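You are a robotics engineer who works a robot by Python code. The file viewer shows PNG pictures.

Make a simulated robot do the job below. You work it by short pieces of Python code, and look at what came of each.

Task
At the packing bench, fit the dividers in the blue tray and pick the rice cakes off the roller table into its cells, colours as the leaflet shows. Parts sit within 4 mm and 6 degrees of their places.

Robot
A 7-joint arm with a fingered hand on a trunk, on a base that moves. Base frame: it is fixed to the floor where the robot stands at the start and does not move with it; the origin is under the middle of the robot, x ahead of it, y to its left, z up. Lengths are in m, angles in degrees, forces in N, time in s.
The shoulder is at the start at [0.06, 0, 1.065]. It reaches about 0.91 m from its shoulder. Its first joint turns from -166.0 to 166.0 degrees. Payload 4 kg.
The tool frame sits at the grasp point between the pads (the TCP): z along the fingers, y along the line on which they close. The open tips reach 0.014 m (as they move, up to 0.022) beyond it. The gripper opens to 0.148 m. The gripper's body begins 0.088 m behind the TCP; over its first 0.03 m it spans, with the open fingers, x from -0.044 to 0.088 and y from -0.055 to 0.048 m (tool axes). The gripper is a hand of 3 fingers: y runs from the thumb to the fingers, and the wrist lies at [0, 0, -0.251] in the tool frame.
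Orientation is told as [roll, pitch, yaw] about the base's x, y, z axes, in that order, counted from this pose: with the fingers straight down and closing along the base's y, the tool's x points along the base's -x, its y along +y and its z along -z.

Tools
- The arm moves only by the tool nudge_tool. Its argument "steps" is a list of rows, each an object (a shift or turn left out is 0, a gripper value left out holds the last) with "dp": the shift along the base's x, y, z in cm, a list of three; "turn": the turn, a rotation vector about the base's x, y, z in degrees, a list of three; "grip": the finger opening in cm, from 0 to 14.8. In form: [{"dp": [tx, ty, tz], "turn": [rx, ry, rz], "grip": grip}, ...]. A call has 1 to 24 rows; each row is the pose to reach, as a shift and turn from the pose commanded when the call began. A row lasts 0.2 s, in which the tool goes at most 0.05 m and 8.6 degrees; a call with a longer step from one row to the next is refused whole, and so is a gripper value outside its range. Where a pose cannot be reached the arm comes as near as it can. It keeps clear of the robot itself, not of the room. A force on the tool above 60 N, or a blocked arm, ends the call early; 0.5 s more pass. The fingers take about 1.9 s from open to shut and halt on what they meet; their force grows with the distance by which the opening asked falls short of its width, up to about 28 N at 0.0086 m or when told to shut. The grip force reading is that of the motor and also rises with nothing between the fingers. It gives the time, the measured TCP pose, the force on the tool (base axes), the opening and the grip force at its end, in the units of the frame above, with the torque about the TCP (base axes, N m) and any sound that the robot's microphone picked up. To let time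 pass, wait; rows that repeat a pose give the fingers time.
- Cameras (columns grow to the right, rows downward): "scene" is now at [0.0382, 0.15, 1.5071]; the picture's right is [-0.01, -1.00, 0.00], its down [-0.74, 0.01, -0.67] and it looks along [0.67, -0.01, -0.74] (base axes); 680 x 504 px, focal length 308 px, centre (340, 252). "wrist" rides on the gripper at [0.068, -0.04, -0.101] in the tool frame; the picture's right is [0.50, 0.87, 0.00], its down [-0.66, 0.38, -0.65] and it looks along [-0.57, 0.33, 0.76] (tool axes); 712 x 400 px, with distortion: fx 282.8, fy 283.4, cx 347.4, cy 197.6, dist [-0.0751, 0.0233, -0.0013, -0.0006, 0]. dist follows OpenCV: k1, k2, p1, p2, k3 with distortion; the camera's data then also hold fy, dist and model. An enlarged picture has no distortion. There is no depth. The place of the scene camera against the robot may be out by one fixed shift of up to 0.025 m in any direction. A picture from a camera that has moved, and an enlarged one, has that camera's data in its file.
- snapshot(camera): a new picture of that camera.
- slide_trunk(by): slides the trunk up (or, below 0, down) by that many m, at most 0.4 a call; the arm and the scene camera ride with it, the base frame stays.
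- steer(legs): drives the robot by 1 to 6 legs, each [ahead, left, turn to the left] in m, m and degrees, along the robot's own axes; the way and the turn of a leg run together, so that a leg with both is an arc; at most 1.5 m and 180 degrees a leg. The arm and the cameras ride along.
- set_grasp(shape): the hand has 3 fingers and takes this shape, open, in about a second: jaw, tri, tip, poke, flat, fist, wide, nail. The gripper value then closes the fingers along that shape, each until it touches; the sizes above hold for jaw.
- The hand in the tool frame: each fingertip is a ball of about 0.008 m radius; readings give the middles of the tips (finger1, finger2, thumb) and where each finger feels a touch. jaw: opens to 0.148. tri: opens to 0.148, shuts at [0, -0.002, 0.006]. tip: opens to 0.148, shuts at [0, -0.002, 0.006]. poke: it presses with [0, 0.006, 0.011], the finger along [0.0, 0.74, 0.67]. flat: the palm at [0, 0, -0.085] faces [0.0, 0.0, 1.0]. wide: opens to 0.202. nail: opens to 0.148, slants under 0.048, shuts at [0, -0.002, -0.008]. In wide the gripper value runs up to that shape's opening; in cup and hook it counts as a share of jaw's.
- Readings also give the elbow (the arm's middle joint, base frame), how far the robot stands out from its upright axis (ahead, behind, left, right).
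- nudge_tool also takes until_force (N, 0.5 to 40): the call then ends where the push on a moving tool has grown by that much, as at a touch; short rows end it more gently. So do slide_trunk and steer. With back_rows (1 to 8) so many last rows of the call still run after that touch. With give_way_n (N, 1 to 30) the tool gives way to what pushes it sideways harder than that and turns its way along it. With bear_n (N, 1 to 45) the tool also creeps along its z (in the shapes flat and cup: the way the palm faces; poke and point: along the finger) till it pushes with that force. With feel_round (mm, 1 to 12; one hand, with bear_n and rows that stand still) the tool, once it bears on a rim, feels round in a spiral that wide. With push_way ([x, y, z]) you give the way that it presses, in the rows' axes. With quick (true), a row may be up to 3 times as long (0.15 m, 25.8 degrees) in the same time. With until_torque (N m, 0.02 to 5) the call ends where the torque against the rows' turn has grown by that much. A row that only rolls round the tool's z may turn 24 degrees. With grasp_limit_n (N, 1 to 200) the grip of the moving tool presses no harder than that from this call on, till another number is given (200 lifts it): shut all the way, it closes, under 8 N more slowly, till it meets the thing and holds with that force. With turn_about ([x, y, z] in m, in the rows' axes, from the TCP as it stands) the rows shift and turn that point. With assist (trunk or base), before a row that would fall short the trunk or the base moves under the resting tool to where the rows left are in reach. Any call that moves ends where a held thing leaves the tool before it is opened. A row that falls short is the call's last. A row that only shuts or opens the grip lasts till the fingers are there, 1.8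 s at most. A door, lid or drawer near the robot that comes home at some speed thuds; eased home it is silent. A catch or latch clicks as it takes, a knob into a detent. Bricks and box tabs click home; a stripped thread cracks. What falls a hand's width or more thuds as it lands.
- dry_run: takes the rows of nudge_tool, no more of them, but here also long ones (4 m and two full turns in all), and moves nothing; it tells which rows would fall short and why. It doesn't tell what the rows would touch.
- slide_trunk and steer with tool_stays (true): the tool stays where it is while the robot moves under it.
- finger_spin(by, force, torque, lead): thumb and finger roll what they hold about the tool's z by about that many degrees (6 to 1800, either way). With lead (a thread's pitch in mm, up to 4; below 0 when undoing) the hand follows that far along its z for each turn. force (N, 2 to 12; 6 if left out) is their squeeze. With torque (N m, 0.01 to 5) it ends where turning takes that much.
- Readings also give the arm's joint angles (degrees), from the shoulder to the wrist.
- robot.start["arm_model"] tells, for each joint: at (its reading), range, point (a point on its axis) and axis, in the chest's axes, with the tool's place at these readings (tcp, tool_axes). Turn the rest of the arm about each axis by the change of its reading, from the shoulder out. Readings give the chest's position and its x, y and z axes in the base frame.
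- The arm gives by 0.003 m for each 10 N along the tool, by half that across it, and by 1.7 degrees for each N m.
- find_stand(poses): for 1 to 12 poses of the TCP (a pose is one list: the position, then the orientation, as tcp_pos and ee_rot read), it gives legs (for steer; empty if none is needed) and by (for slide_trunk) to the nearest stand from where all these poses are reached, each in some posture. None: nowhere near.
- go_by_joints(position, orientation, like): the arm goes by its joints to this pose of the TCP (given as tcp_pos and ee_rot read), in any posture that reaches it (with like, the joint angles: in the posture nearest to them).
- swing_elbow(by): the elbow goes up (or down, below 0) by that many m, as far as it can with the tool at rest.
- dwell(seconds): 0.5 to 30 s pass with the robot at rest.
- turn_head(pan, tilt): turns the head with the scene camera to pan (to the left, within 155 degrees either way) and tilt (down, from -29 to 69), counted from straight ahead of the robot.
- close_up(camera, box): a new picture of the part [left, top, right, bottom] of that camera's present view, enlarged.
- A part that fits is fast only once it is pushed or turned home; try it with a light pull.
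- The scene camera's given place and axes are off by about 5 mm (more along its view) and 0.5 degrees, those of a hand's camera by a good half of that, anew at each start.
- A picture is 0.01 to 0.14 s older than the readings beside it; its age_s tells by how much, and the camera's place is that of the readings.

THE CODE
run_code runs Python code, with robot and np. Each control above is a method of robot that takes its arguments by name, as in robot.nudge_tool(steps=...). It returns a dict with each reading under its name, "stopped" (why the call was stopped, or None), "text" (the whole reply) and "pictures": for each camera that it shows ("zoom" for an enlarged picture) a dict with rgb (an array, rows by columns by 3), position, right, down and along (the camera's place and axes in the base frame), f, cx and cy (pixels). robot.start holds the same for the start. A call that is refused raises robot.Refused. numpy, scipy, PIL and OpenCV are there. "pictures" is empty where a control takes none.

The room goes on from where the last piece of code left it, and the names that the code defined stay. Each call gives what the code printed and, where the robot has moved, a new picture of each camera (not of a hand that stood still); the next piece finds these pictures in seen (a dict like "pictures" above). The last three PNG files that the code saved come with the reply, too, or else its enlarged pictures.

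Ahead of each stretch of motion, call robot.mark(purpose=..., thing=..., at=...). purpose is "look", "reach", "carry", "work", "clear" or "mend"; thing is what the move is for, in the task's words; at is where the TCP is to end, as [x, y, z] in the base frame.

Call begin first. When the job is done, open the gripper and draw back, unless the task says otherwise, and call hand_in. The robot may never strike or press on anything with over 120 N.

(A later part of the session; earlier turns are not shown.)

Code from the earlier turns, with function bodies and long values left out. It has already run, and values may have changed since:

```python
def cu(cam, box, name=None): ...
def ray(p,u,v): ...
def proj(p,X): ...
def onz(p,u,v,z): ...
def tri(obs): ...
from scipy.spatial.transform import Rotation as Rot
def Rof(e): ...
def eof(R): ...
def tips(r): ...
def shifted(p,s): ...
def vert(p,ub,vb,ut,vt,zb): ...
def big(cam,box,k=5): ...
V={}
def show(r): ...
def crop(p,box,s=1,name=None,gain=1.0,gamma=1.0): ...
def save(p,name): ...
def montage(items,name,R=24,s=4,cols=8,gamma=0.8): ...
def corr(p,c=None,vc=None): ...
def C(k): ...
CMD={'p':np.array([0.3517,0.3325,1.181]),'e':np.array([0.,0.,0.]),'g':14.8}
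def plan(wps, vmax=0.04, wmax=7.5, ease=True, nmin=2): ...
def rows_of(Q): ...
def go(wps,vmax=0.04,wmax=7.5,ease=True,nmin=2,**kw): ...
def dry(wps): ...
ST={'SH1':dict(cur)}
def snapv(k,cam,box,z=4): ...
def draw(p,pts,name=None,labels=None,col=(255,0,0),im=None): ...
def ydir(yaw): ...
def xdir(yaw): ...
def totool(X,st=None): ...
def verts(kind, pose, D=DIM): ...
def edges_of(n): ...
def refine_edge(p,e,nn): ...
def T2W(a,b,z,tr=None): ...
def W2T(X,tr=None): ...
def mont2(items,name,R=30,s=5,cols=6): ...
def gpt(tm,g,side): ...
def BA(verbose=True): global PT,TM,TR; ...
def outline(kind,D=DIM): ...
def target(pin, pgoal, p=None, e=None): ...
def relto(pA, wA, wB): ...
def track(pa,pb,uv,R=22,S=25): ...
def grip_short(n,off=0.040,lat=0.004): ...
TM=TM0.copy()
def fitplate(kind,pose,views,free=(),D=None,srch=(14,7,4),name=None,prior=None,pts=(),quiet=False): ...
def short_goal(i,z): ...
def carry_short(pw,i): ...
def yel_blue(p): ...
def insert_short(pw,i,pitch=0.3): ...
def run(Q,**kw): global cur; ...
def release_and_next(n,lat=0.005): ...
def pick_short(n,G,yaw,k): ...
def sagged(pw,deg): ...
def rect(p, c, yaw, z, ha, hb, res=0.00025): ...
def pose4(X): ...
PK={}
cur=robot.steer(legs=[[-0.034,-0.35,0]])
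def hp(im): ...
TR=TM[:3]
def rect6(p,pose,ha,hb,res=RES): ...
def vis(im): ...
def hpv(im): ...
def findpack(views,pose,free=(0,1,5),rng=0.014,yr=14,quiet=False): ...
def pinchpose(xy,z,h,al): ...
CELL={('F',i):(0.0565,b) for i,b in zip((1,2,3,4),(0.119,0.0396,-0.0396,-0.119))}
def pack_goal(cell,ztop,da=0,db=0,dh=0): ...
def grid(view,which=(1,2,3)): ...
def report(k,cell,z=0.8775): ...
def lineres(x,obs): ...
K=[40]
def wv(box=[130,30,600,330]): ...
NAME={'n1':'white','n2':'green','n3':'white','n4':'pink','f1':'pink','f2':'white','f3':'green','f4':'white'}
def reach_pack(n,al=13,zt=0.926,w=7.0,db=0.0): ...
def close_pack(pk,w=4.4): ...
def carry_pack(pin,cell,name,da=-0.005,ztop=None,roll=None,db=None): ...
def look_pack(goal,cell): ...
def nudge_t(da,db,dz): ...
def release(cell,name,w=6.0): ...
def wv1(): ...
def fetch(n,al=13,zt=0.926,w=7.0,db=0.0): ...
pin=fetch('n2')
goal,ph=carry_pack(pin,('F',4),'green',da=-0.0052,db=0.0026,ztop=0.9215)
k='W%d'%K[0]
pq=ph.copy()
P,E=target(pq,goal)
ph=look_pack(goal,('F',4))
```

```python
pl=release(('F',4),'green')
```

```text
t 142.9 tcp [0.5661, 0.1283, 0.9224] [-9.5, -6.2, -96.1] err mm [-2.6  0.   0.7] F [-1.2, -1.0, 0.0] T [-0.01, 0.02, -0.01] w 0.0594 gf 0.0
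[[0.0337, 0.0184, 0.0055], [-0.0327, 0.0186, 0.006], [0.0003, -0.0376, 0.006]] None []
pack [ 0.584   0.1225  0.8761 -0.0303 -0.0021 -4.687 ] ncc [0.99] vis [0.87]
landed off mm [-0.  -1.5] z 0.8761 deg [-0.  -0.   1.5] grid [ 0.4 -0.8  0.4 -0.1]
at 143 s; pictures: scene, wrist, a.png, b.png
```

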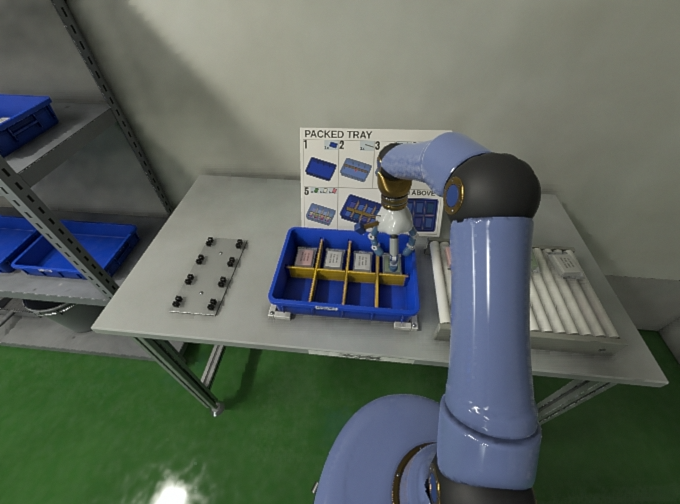

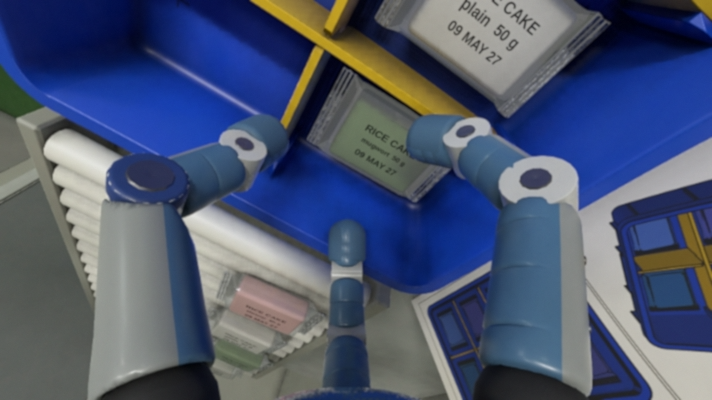

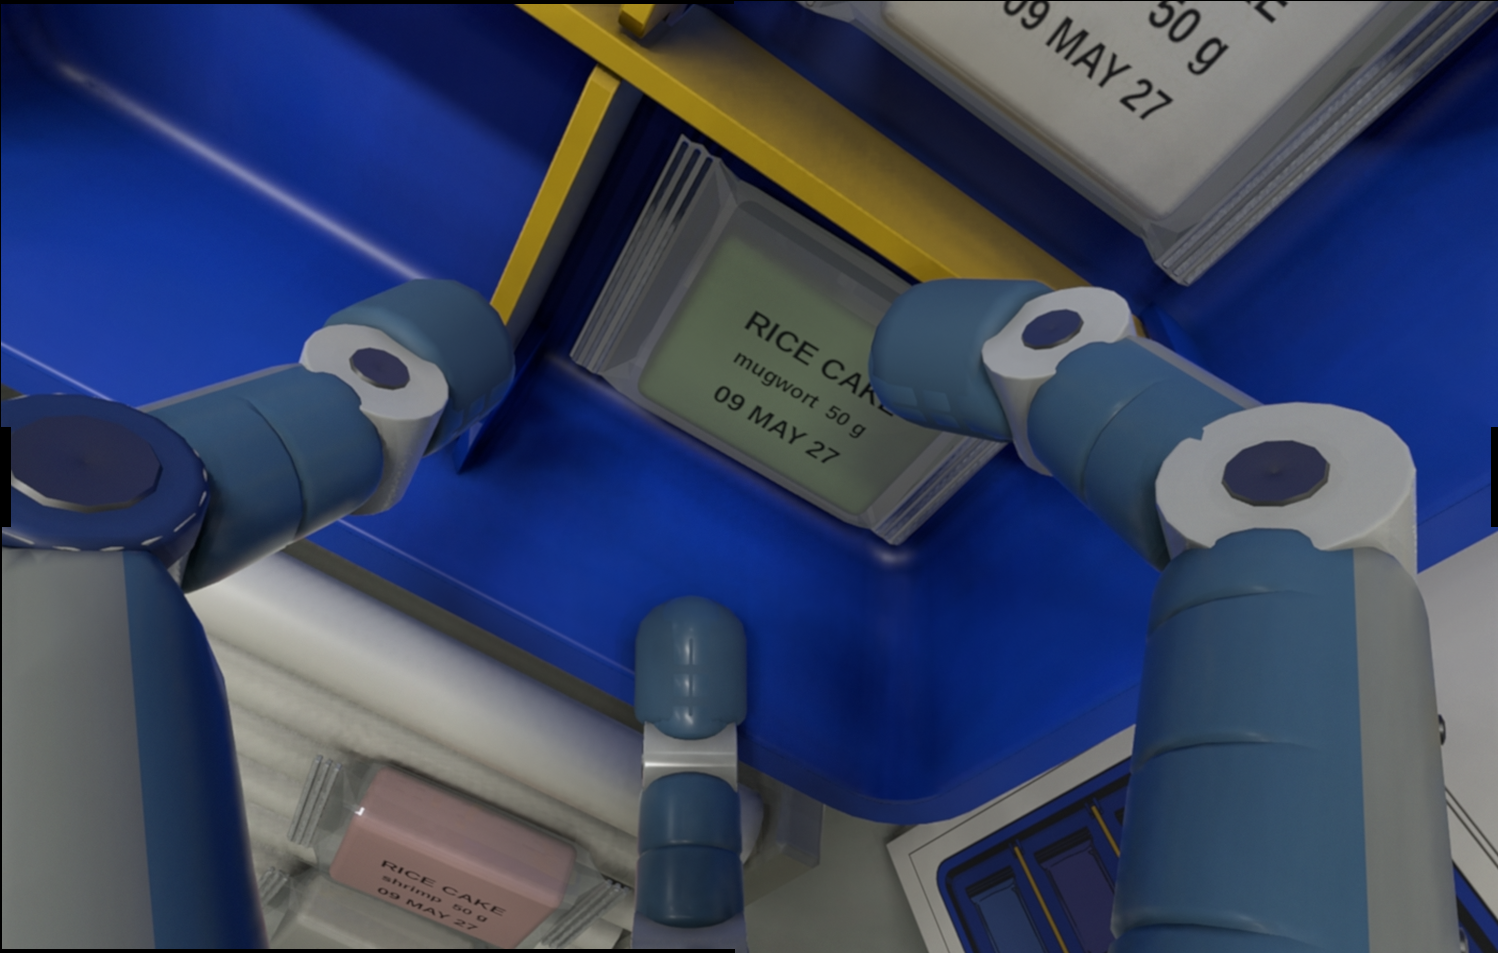

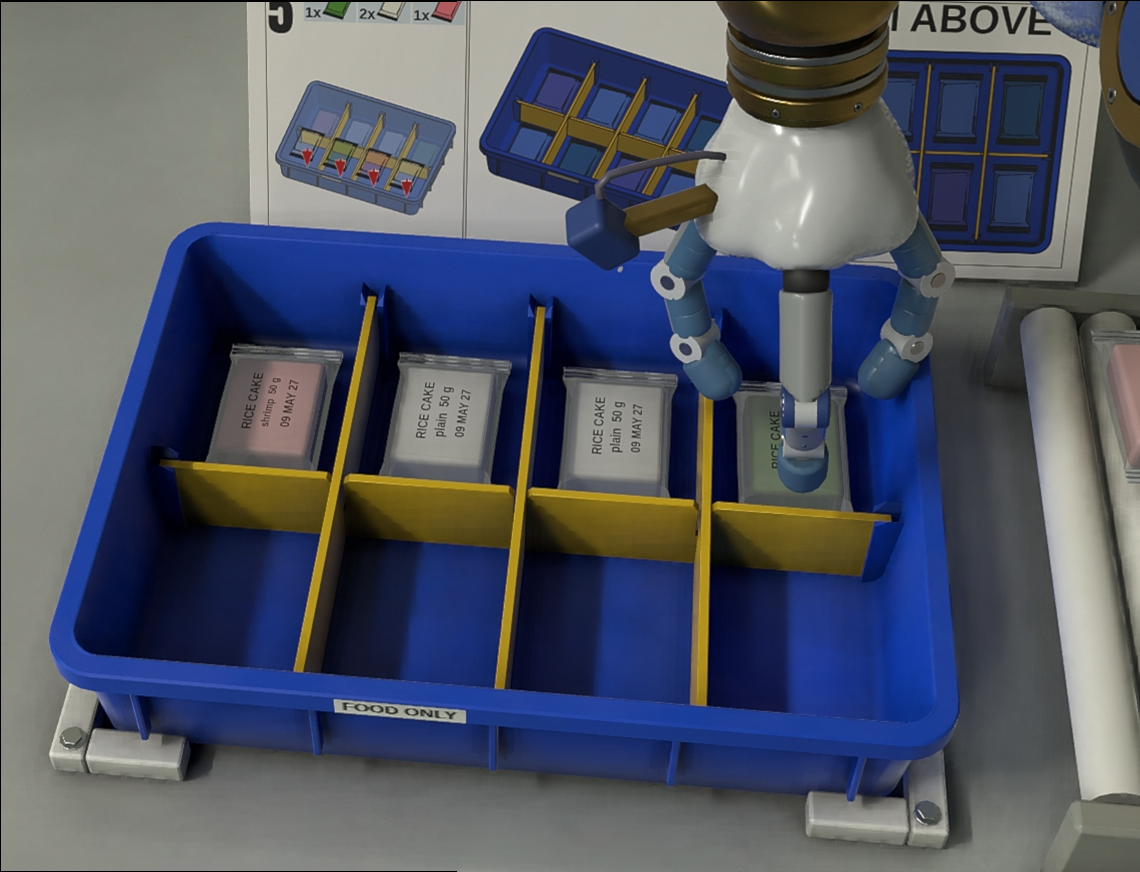

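```python
PIN2=np.array([0.0156,-0.009,0.006])
def pinchpose(xy,z,h,al):
    left=np.array([-np.sin(np.radians(h)),np.cos(np.radians(h)),0])
    e=(Rot.from_rotvec(-np.radians(al)*left)*Rot.from_euler('xyz',[0,0,h-30],degrees=True)).as_euler('xyz',degrees=True)
    return np.r_[xy[0],xy[1],z]-Rof(e)@PIN2,e
for n in ('f1','f2','f3','f4'):
    k='S%d'%K[0]
    G,E=pinchpose(PK[n],0.926,PK[n][2],13); print(n,G,E,robot.dry_run(steps=rows_of([np.r_[G+[0,0,0.05],E,7],np.r_[G,E,7]]))['text'].split('\n')[0])
G,E,pk=reach_pack('f1',zt=0.9255)
```

```text
f1 [ 0.5787 -0.0312  0.9359] [  6.5847 -11.2338 -33.7483] every row is in reach
f2 [ 0.5679 -0.119   0.9359] [  6.5847 -11.2338 -40.7983] every row is in reach
f3 [ 0.5724 -0.211   0.9359] [  6.5847 -11.2338 -41.5483] every row is in reach
f4 [ 0.5498 -0.2983  0.9359] [  6.5847 -11.2338 -29.7983] every row is in reach
16
t 146.6 tcp [0.5785, -0.031, 0.9364] [6.6, -11.0, -33.4] err mm [-0.2  0.2  1. ] F [-0.3, -0.3, -0.2] T [0.02, 0.0, -0.02] w 0.0696 gf 0.0
pack [ 0.5619 -0.0299  0.9318  0.      0.     -3.2104] ncc [0.99] vis [0.98]
tips rel. pack (along,left,z) [array([-3.4, 36.9, -5.1]), array([59.7, -0.7,  8.5]), array([ -2.6, -38.1,  -6.1])] None
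at 147 s; pictures: scene, wrist, a.png
```

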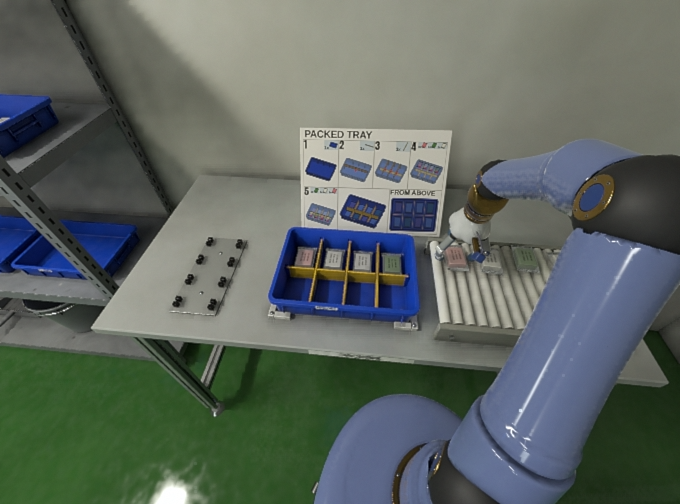

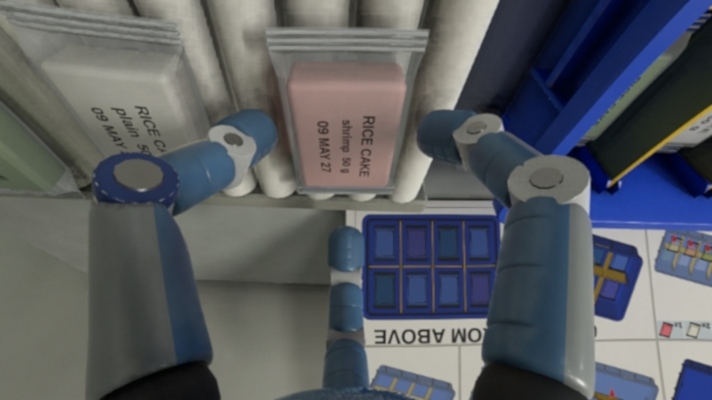

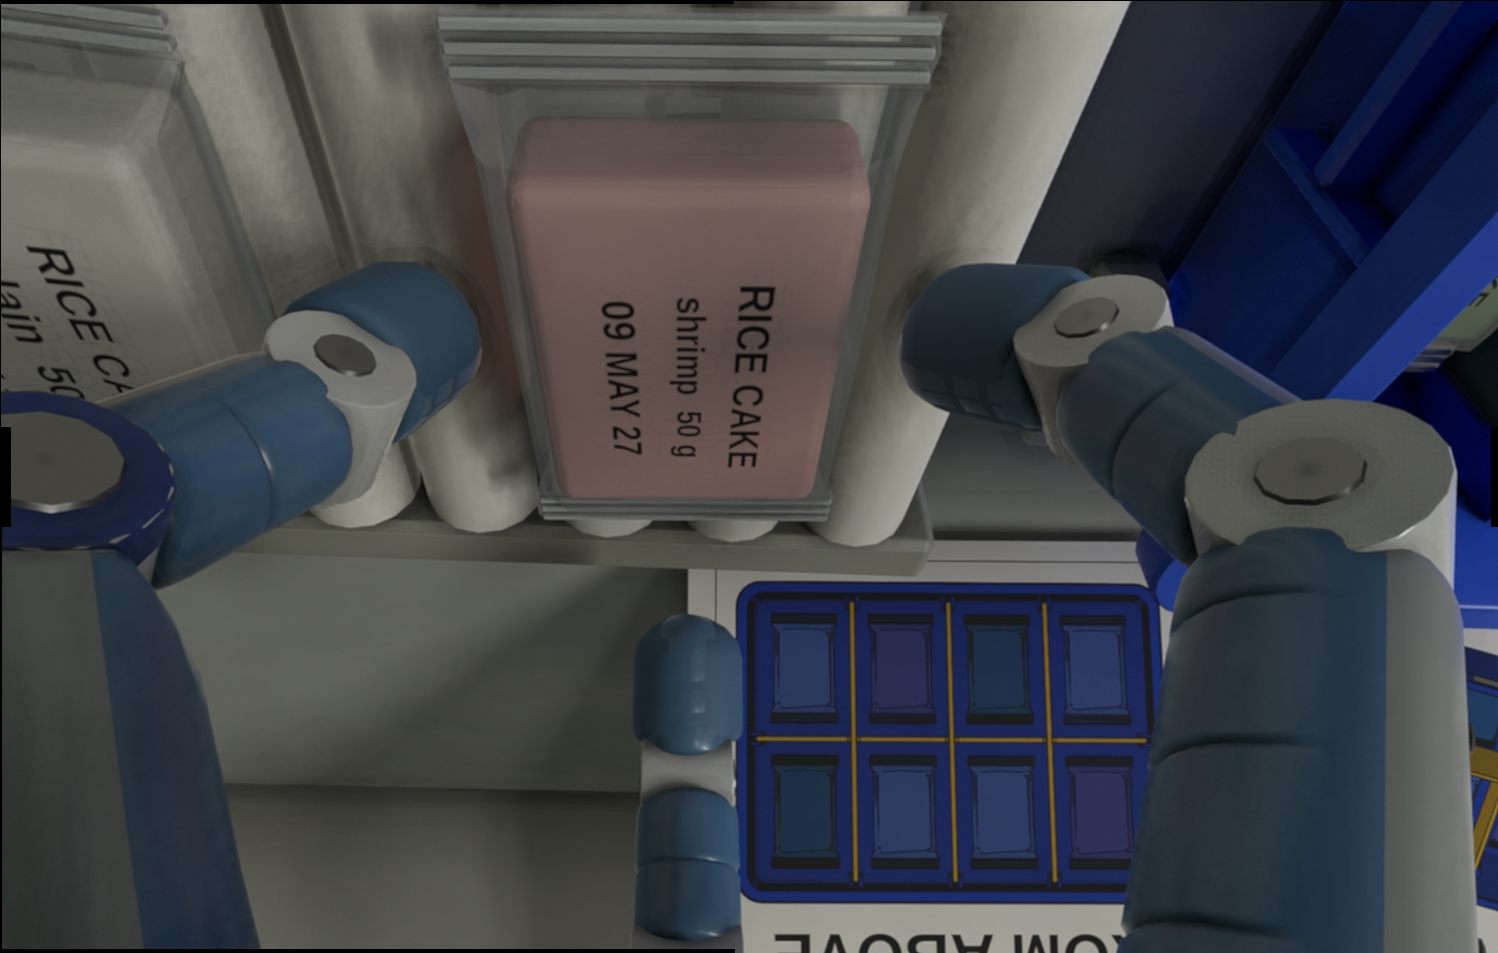

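```python
run([np.r_[CMD['p'],CMD['e'],4.4]],grasp_limit_n=10); print(cur['fingertips'],cur.get('touch'))
k=wv(); save(V[k],'a.png'); pin=findpack([C(k)],pk+[0.004,0,0.001,0,-2,0],free=range(6),rng=0.008,yr=4); print('in tool',totool(pin[:3]),tips(cur))
```

```text
t 147.7 tcp [0.5785, -0.031, 0.9362] [6.6, -11.0, -33.4] err mm [-0.2  0.2  0.8] F [0.2, -0.7, 0.5] T [-0.03, 0.0, -0.04] w 0.0524 gf 10.1
[[0.0273, 0.0197, 0.005], [-0.0187, 0.0108, 0.0021], [0.0, -0.0333, 0.0052]] [[0.0251, 0.0146, 0.0076], None, [0.0032, -0.0291, 0.0072]]
pack [ 0.5659 -0.0288  0.9324  1.1328 -0.9358 -6.5632] ncc [0.99] vis [1.0]
in tool [[ 0.0123 -0.0052  0.0009]] [[ 0.5676  0.0003  0.9283]
 [ 0.6    -0.032   0.9389]
 [ 0.5621 -0.0591  0.9274]]
at 148 s; pictures: scene, wrist, a.png
```

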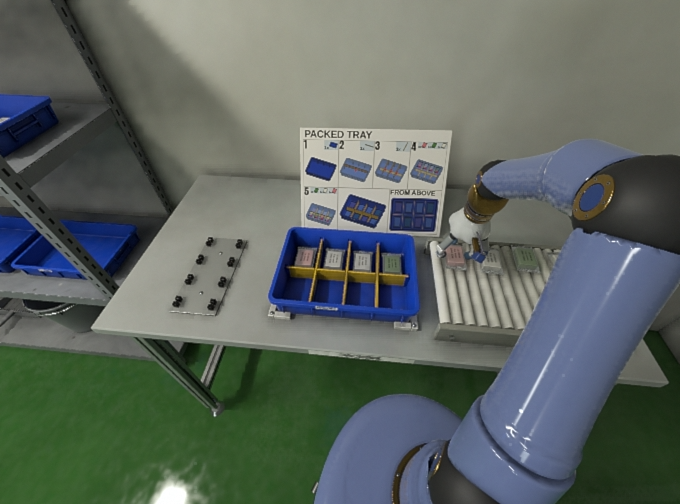

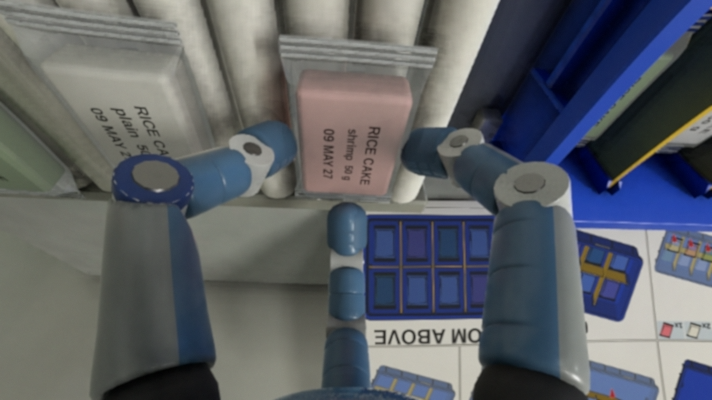

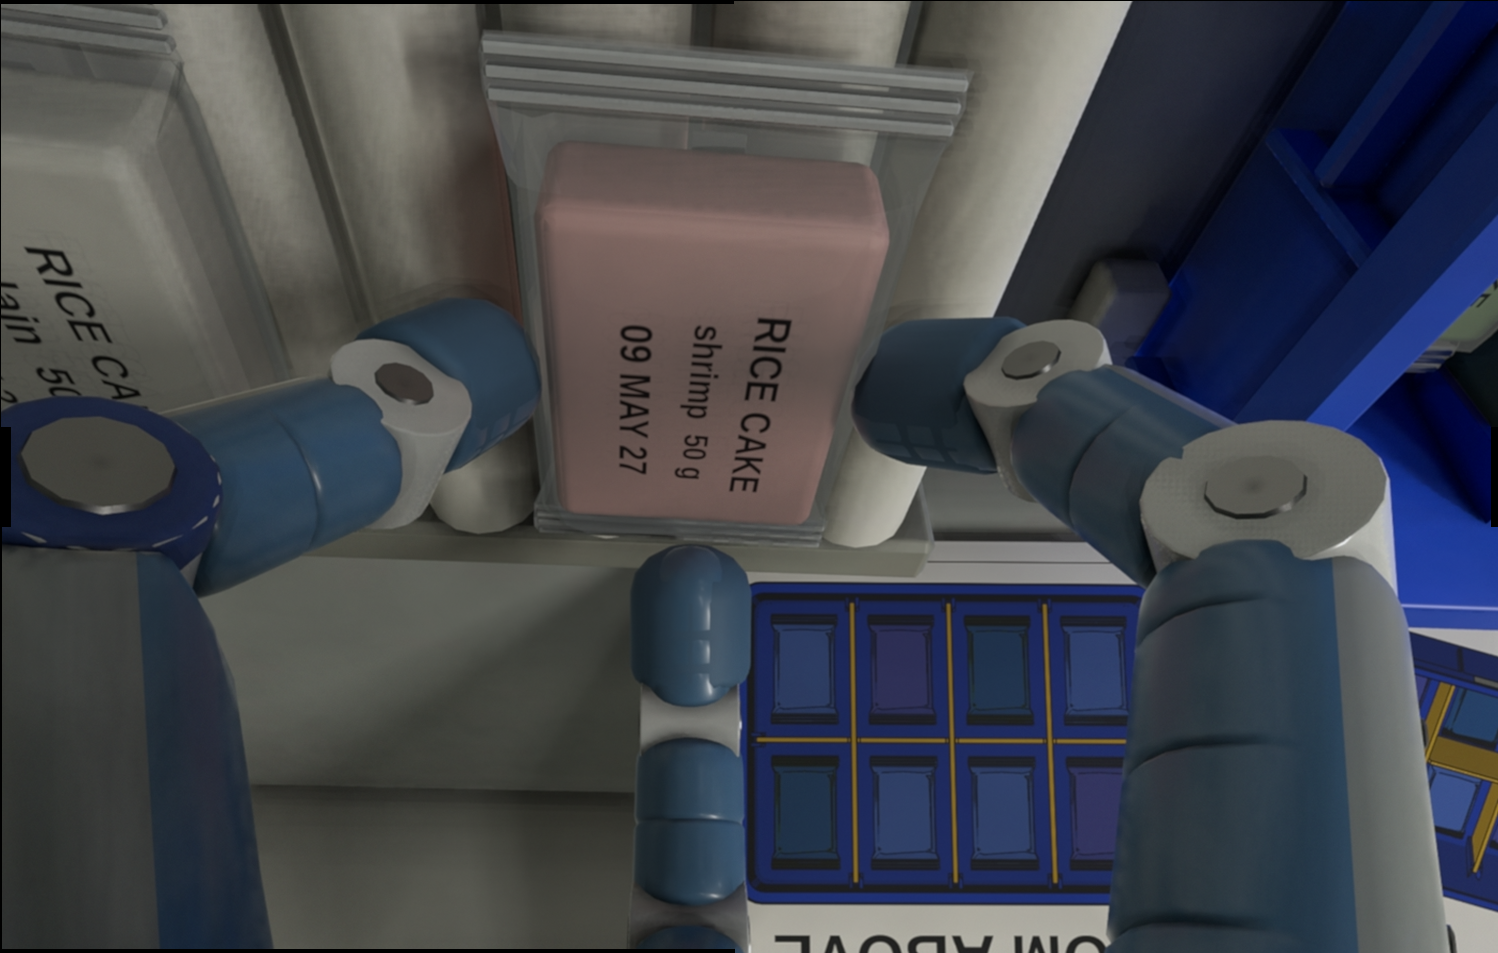

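```python
import inspect
pin2=pin.copy(); pin2[5]+=1.2
goal,ph=carry_pack(pin2,('N',3),'pink',da=+0.0047,db=0.0004)
print(cur['stopped'],cur['force'] if 'force' in cur else cur.keys())
```

```text
[0.4978 0.2124 0.9137] [  5.1166 -10.9456 -34.2552]
14
t 150.8 tcp [0.4984, 0.2125, 0.9134] [5.3, -10.9, -34.0] err mm [ 0.6  0.1 -0.3] F [0.5, 0.7, -0.3] T [0.02, 0.02, -0.02] w 0.0501 gf 10.1
[[0.0284, 0.0123, 0.0105], None, [0.0031, -0.0301, 0.0081]] [array([-0.055 , -0.0102,  0.9041]), array([-0.0189, -0.039 ,  0.9162]), array([-0.0518, -0.0693,  0.9035])]
pack [ 0.4839  0.2137  0.9086 -0.6653  2.184  -3.3733] ncc [0.99] vis [1.0]
in tool [[ 0.0134 -0.0073  0.0017]] off goal mm [-1.  -1.3 -1.9] [-0.7  2.2  2.8] grid [ 0.2  0.2 -0.9 -1. ]
None [0.5, 0.7, -0.3]
at 151 s; pictures: scene, wrist, a.png
```

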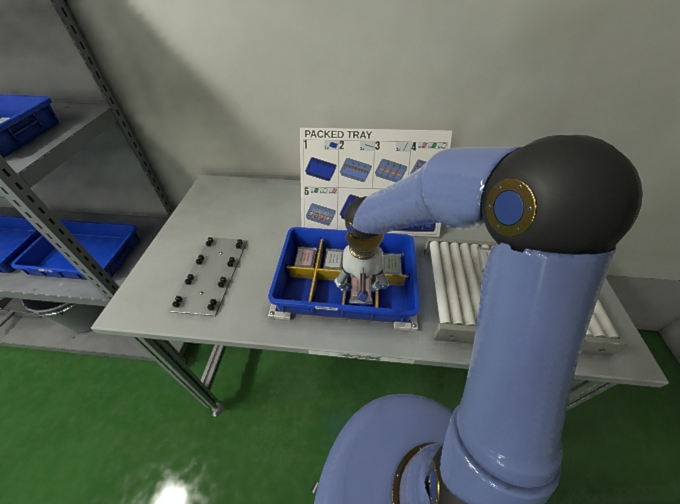

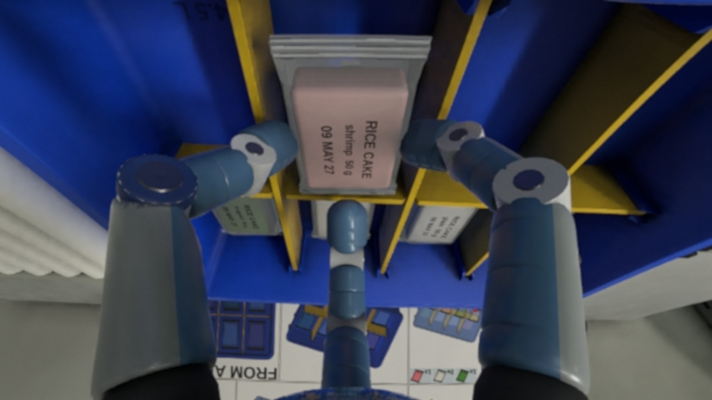

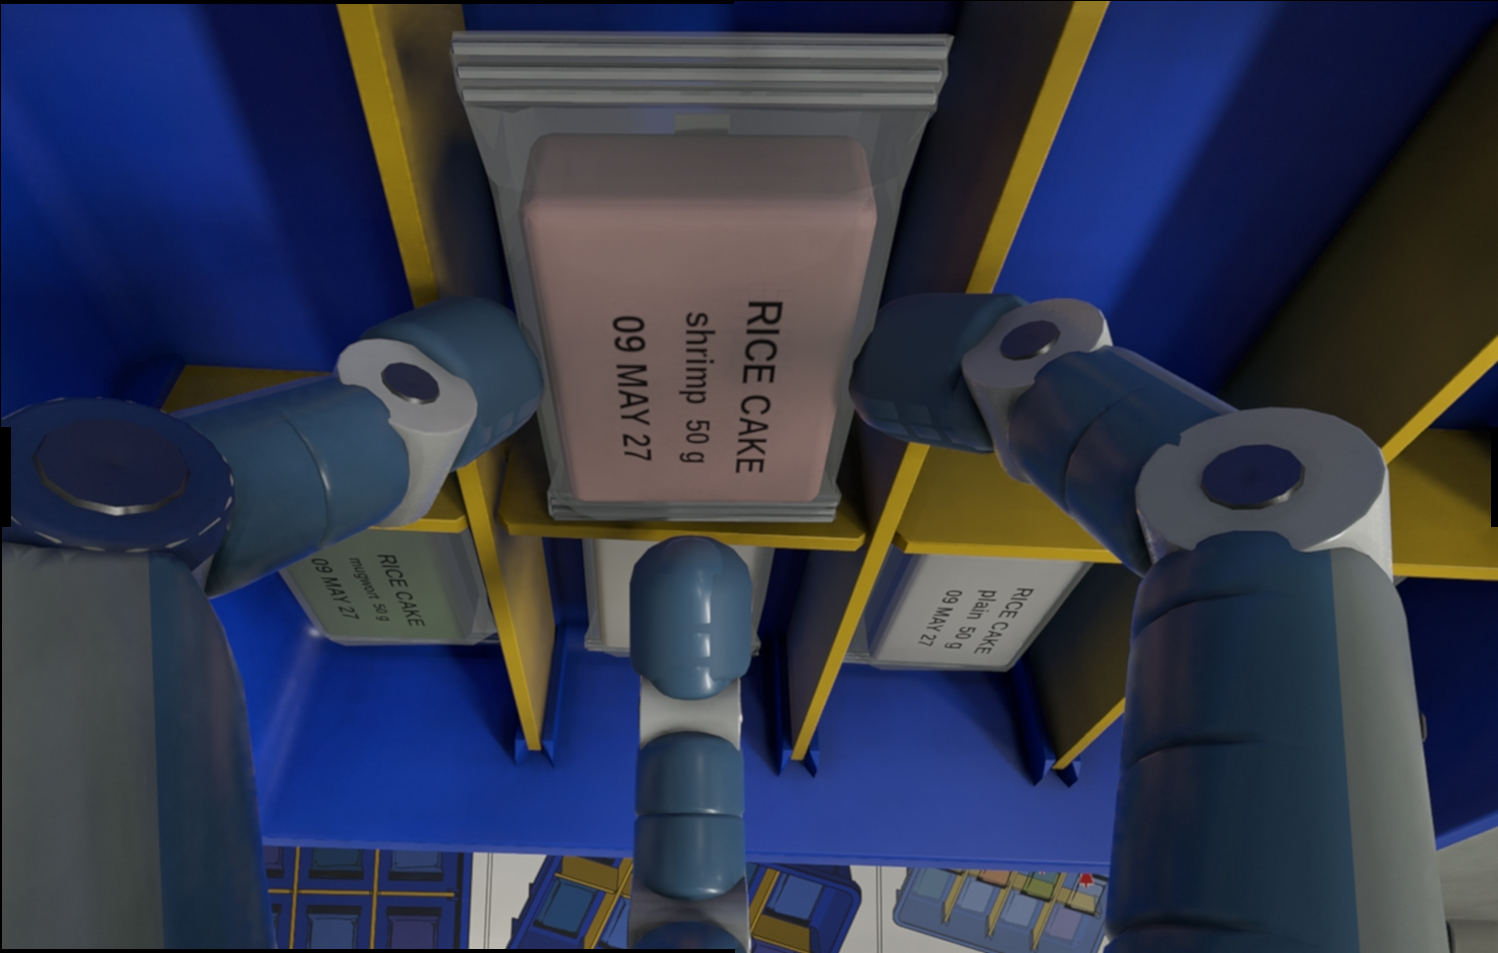

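```python
g2=pack_goal(('N',3),ph[2],da=0.0052,db=-0.0004); g2[3:5]=ph[3:5]
P,E=target(ph,g2); print(P-CMD['p'],E-CMD['e'])
run([np.r_[P,E,CMD['g']]])
ph=look_pack(g2,('N',3))
```

```text
[ 0.0015 -0.0003  0.    ] [ 0.    0.   -2.77]
t 151.4 tcp [0.5, 0.2131, 0.9144] [5.4, -10.8, -37.1] err mm [0.7 1.  0.7] F [-0.5, 0.0, -0.3] T [0.0, -0.04, 0.06] w 0.0501 gf 10.0
[[0.0287, 0.0127, 0.0097], None, [0.0029, -0.0289, 0.0075]] [array([-0.0518, -0.0086,  0.9052]), array([-0.0174, -0.0393,  0.9172]), array([-0.0518, -0.0678,  0.9045])]
pack [ 0.486   0.216   0.9085 -0.62    2.0242 -6.5017] ncc [0.99] vis [1.0]
in tool [[ 0.0138 -0.0064  0.0028]] off goal mm [ 0.3  2.  -0.1] [ 0.  -0.2 -0.4] grid [-1.5  1.5  0.7  0.9]
at 151 s; pictures: scene, wrist, a.png
```

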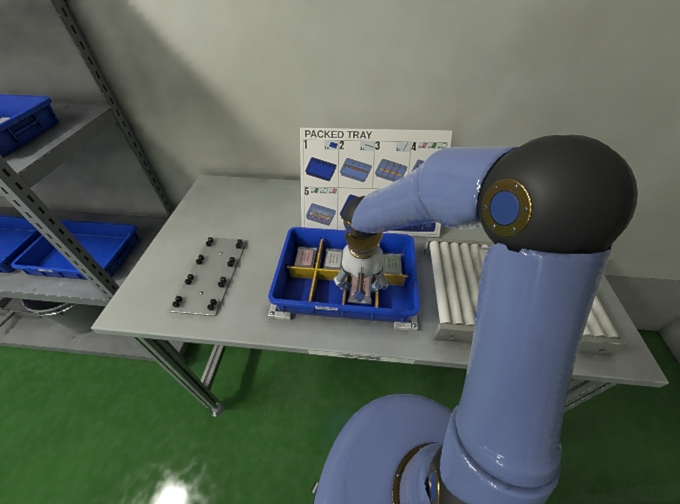

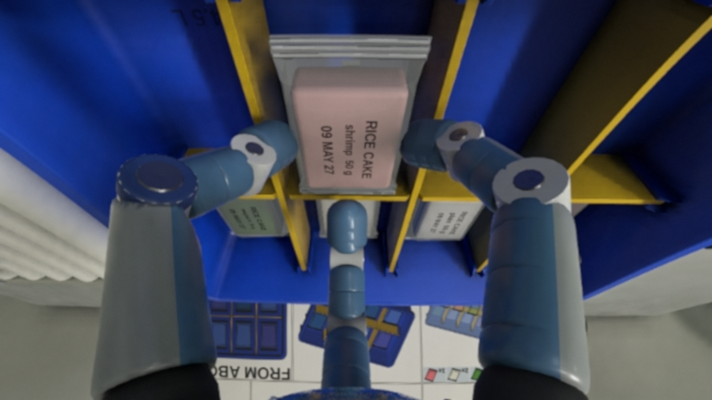

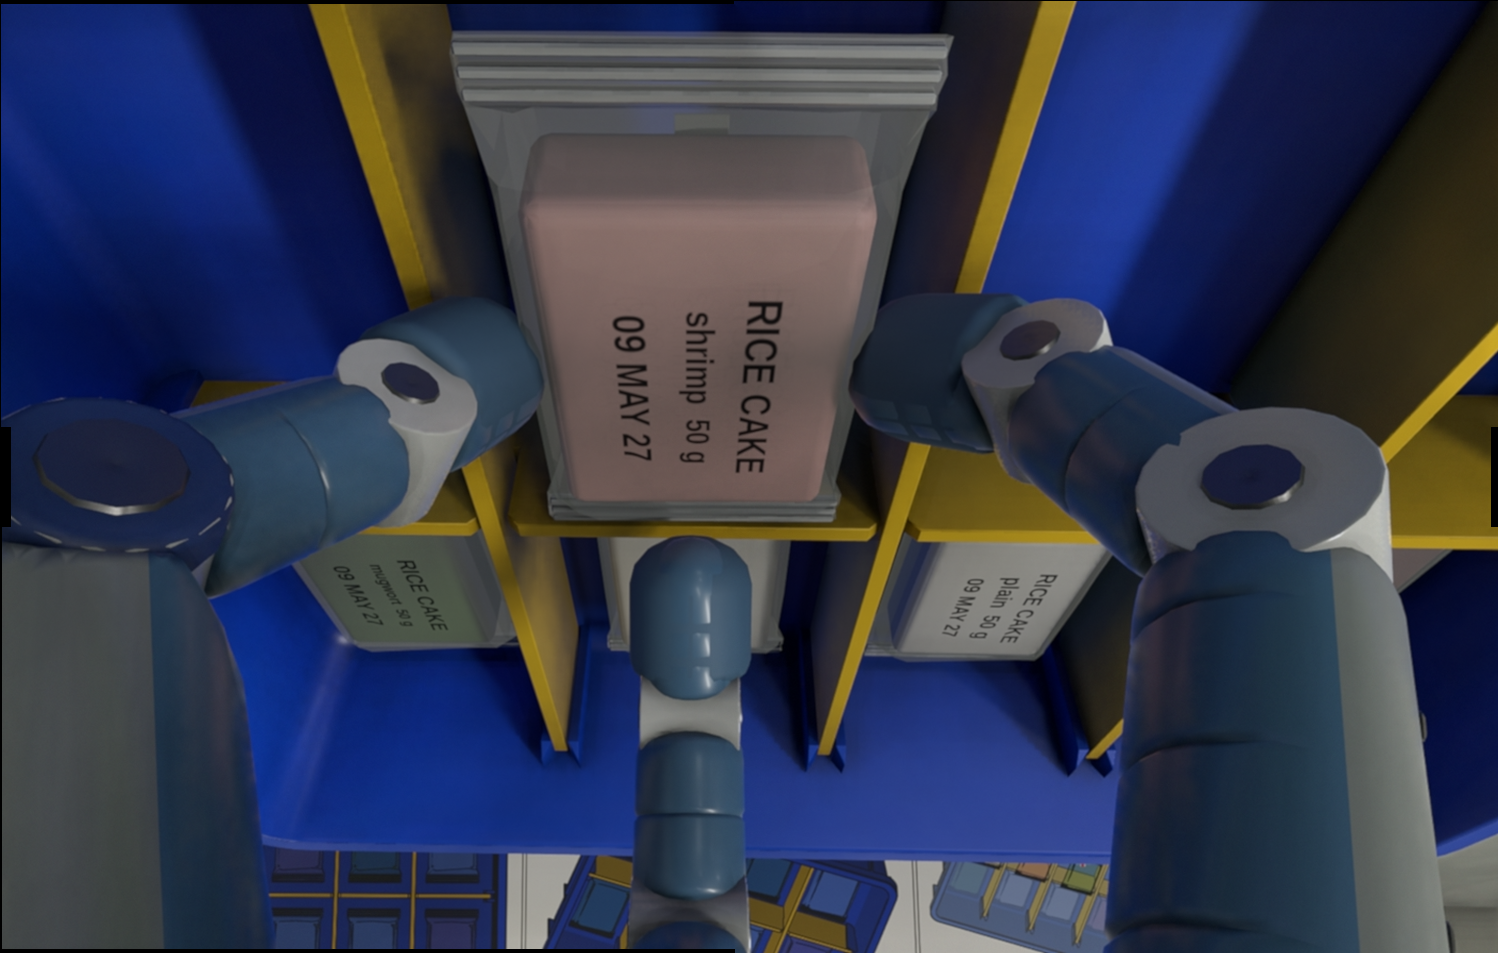

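```python
p=release(('N',3),'pink')
```

```text
t 152.6 tcp [0.5, 0.2129, 0.9146] [5.4, -10.8, -37.1] err mm [0.7 0.8 0.9] F [0.1, 0.6, -0.7] T [-0.01, 0.02, 0.01] w 0.0597 gf 0.0
[[0.0331, 0.0191, 0.0064], [-0.0313, 0.0188, 0.0059], [-0.0006, -0.038, 0.0064]] None []
pack [ 0.4838  0.2162  0.8758  0.2728 -0.0394 -6.0902] ncc [1.0] vis [1.0]
landed off mm [3.3 1.5] z 0.8758 deg [ 0.3 -0.   0.1] grid [-0.8  0.8  1.2  1.5]
at 153 s; pictures: scene, wrist, a.png, b.png
```

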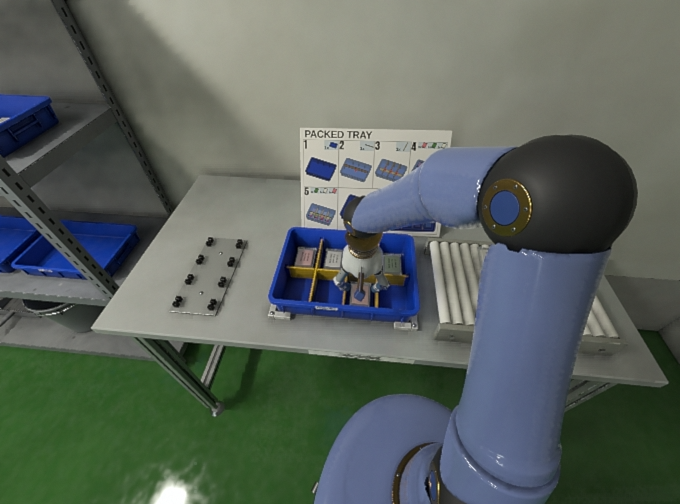

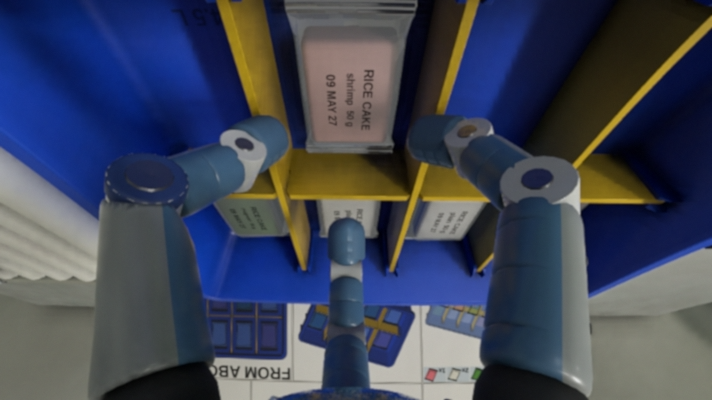

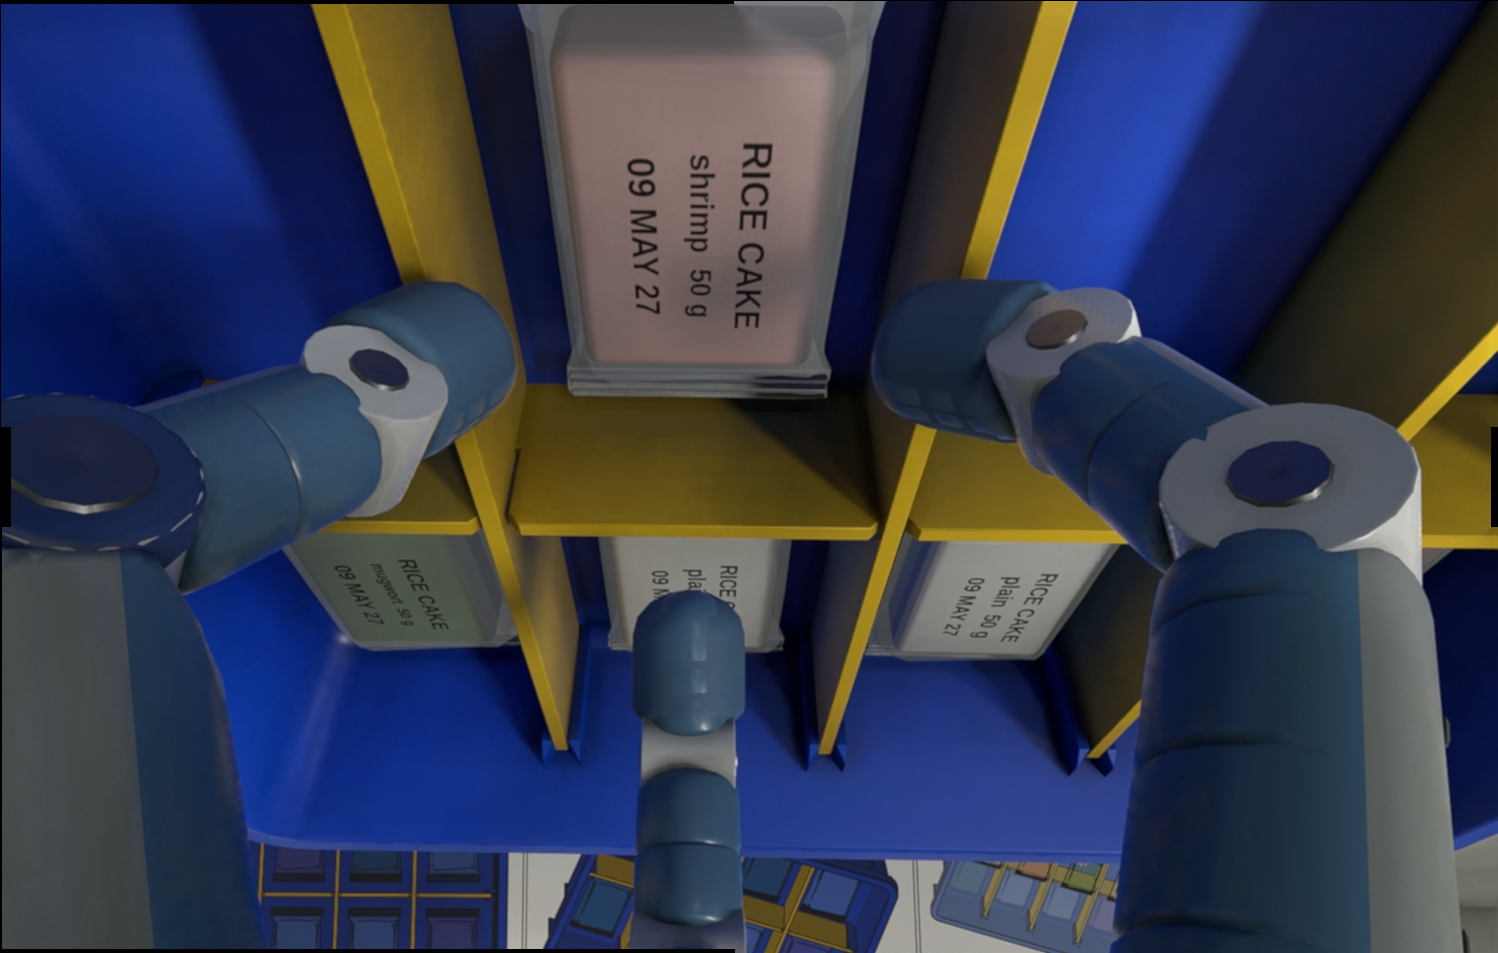

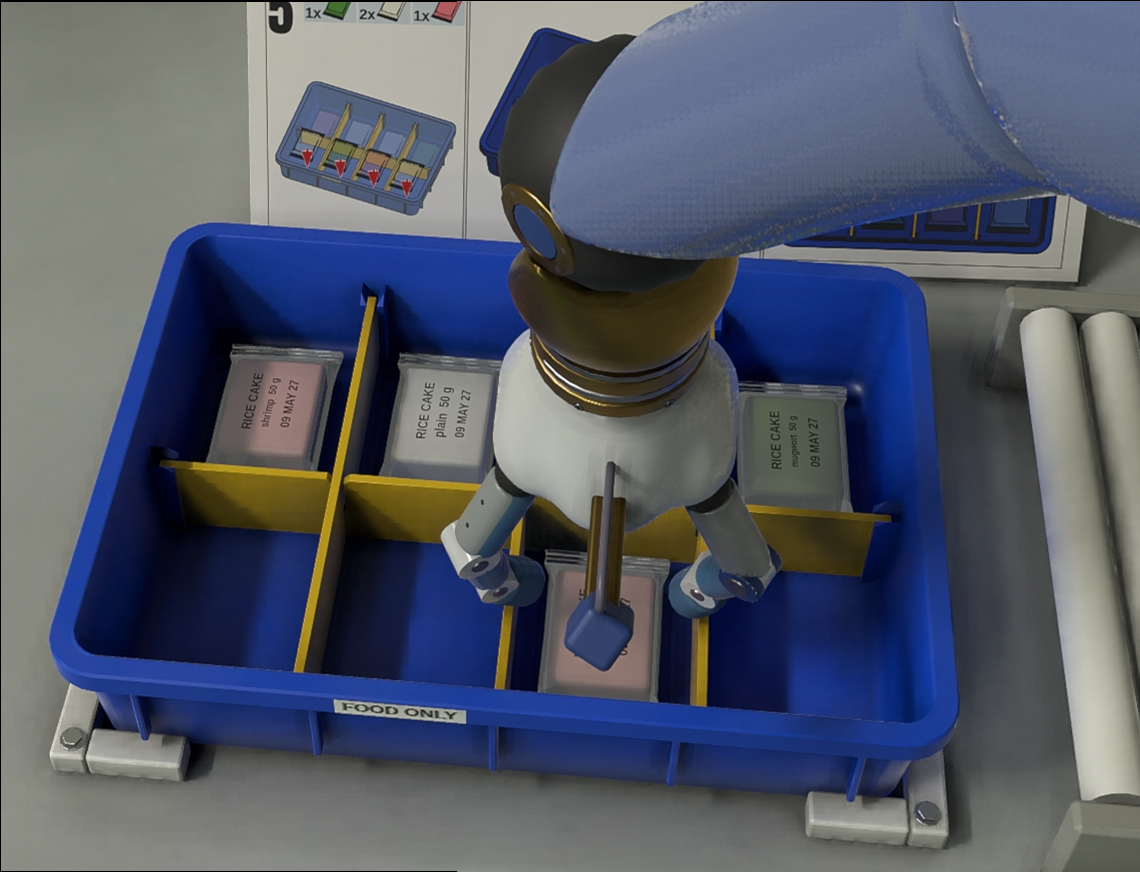

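```python
k=wv([200,0,500,240]); save(V[k],'a.png')
p1=findpack([C(k)],pack_goal(('N',3),0.877),free=(0,1,5),rng=0.008,yr=2); print(np.round((W2T(p1[:3])[:2]-CELL[('N',3)])*1000,1))
p2=findpack([C(k)],pack_goal(('N',3),0.877),free=range(6),rng=0.008,yr=2); print(np.round((W2T(p2[:3])[:2]-CELL[('N',3)])*1000,1))
k2=wv()
for cell in [('F',2),('F',4)]:
    try:
        q=findpack([C(k2)],pack_goal(cell,0.877),free=(0,1,5),rng=0.006,yr=2); print(cell,np.round((W2T(q[:3])[:2]-CELL[cell])*1000,1))
    except Exception as ex: print(ex)
snapv('Sx','scene',[260,190,450,335],6)
for cell in [('F',1),('F',2),('F',4)]: report('Sx',cell,0.877)
print(grid(C('Sx')))
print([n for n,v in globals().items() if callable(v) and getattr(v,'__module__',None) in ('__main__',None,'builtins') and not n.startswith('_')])
print(TM,TR)
```

```text
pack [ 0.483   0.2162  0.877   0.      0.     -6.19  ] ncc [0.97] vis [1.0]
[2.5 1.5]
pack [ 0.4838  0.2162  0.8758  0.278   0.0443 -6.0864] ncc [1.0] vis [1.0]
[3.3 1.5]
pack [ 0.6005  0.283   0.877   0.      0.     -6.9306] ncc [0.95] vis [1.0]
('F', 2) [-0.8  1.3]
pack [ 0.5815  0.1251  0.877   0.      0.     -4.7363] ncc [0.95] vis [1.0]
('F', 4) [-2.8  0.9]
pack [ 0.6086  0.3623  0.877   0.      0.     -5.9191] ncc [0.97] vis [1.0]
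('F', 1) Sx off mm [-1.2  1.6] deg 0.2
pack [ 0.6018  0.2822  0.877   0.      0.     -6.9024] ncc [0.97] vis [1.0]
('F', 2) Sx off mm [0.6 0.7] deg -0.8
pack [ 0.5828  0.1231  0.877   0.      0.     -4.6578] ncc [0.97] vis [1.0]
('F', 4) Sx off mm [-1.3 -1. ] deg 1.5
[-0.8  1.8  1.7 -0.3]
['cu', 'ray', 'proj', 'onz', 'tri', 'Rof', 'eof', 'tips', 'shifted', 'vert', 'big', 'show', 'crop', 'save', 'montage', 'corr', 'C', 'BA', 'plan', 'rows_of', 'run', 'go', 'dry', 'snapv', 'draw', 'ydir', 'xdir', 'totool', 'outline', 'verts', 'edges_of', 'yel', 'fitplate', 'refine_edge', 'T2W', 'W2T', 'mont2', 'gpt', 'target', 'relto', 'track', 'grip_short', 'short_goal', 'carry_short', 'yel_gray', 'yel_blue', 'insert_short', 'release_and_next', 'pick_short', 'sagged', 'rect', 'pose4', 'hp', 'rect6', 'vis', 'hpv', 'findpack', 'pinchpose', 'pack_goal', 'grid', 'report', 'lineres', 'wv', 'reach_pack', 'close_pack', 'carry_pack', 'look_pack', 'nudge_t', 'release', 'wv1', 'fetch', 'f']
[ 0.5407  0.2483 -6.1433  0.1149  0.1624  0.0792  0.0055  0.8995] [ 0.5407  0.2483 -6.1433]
at 153 s; pictures: a.png
```

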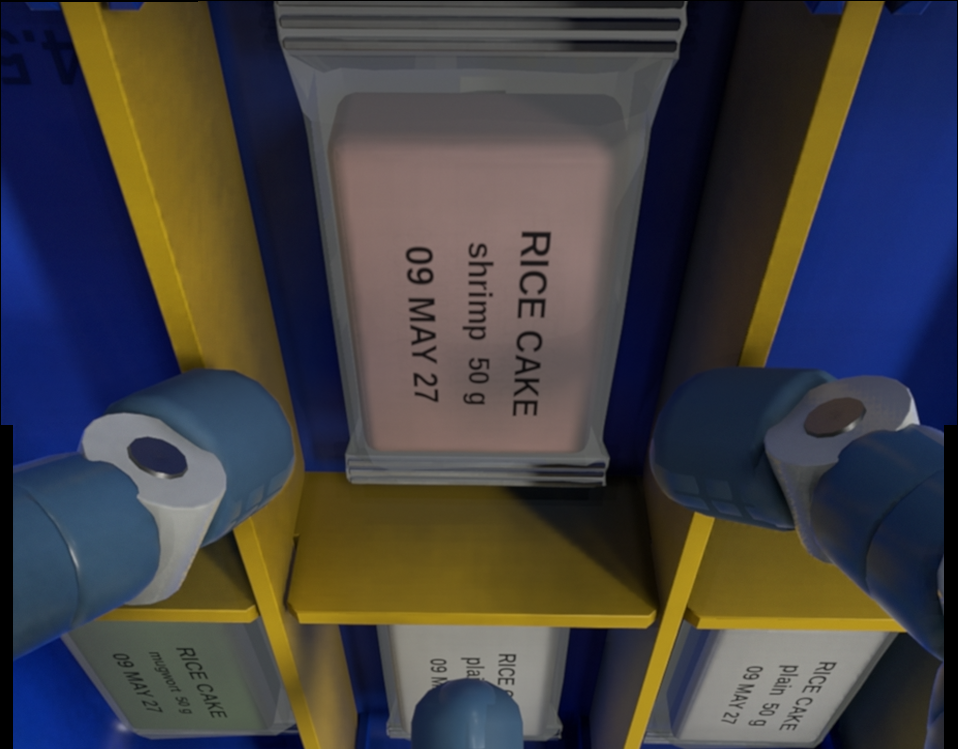

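```python
ua=T2W(1,0,0)-T2W(0,0,0)
_,E=pinchpose(p2[:2],0.9,TR[2],4)
tipc=np.r_[p2[:2],0.885]+0.006*ua; G=tipc-Rof(E)@np.array([0,0,0.006]); print(G,E,CMD)
robot.mark(purpose='mend',thing='pink rice cake',at=(G-0.004*ua).tolist())
p0=CMD['p'].copy(); e0=CMD['e'].copy()
Q=[np.r_[p0[:2]+(G-p0)[:2]*f,z,e0+(E-e0)*f,w] for f,z,w in [(0.15,p0[2]+0.001,4.6),(0.45,p0[2]+0.001,3.2),(0.8,p0[2],1.8),(1,G[2]+0.017,0.4),(1,G[2]+0.010,0.4),(1,G[2]+0.006,0.4)]]
run(Q); print(cur['fingertips'],cur.get('touch'),[W2T(t) for t in tips(cur)])
k=wv([200,0,500,240]); save(V[k],'a.png')
```

```text
[0.4893 0.2156 0.891 ] [  2.0024  -3.4634 -36.2039] {'p': array([0.4993, 0.2121, 0.9137]), 'e': array([  5.1166, -10.9456, -37.0253]), 'g': np.float64(6.0)}
t 154.3 tcp [0.4887, 0.2158, 0.8976] [2.1, -3.4, -36.1] err mm [-0.6  0.2  0.6] F [-0.9, -0.8, 0.2] T [-0.01, 0.04, 0.03] w 0.0067 gf 0.0
[[0.008, 0.0051, 0.0039], [-0.0067, 0.0032, 0.0049], [0.0002, -0.0095, 0.0054]] None [array([-0.0524, -0.0295,  0.8934]), array([-0.0405, -0.0385,  0.8932]), array([-0.0528, -0.046 ,  0.8919])]
at 154 s; pictures: scene, wrist, a.png
```

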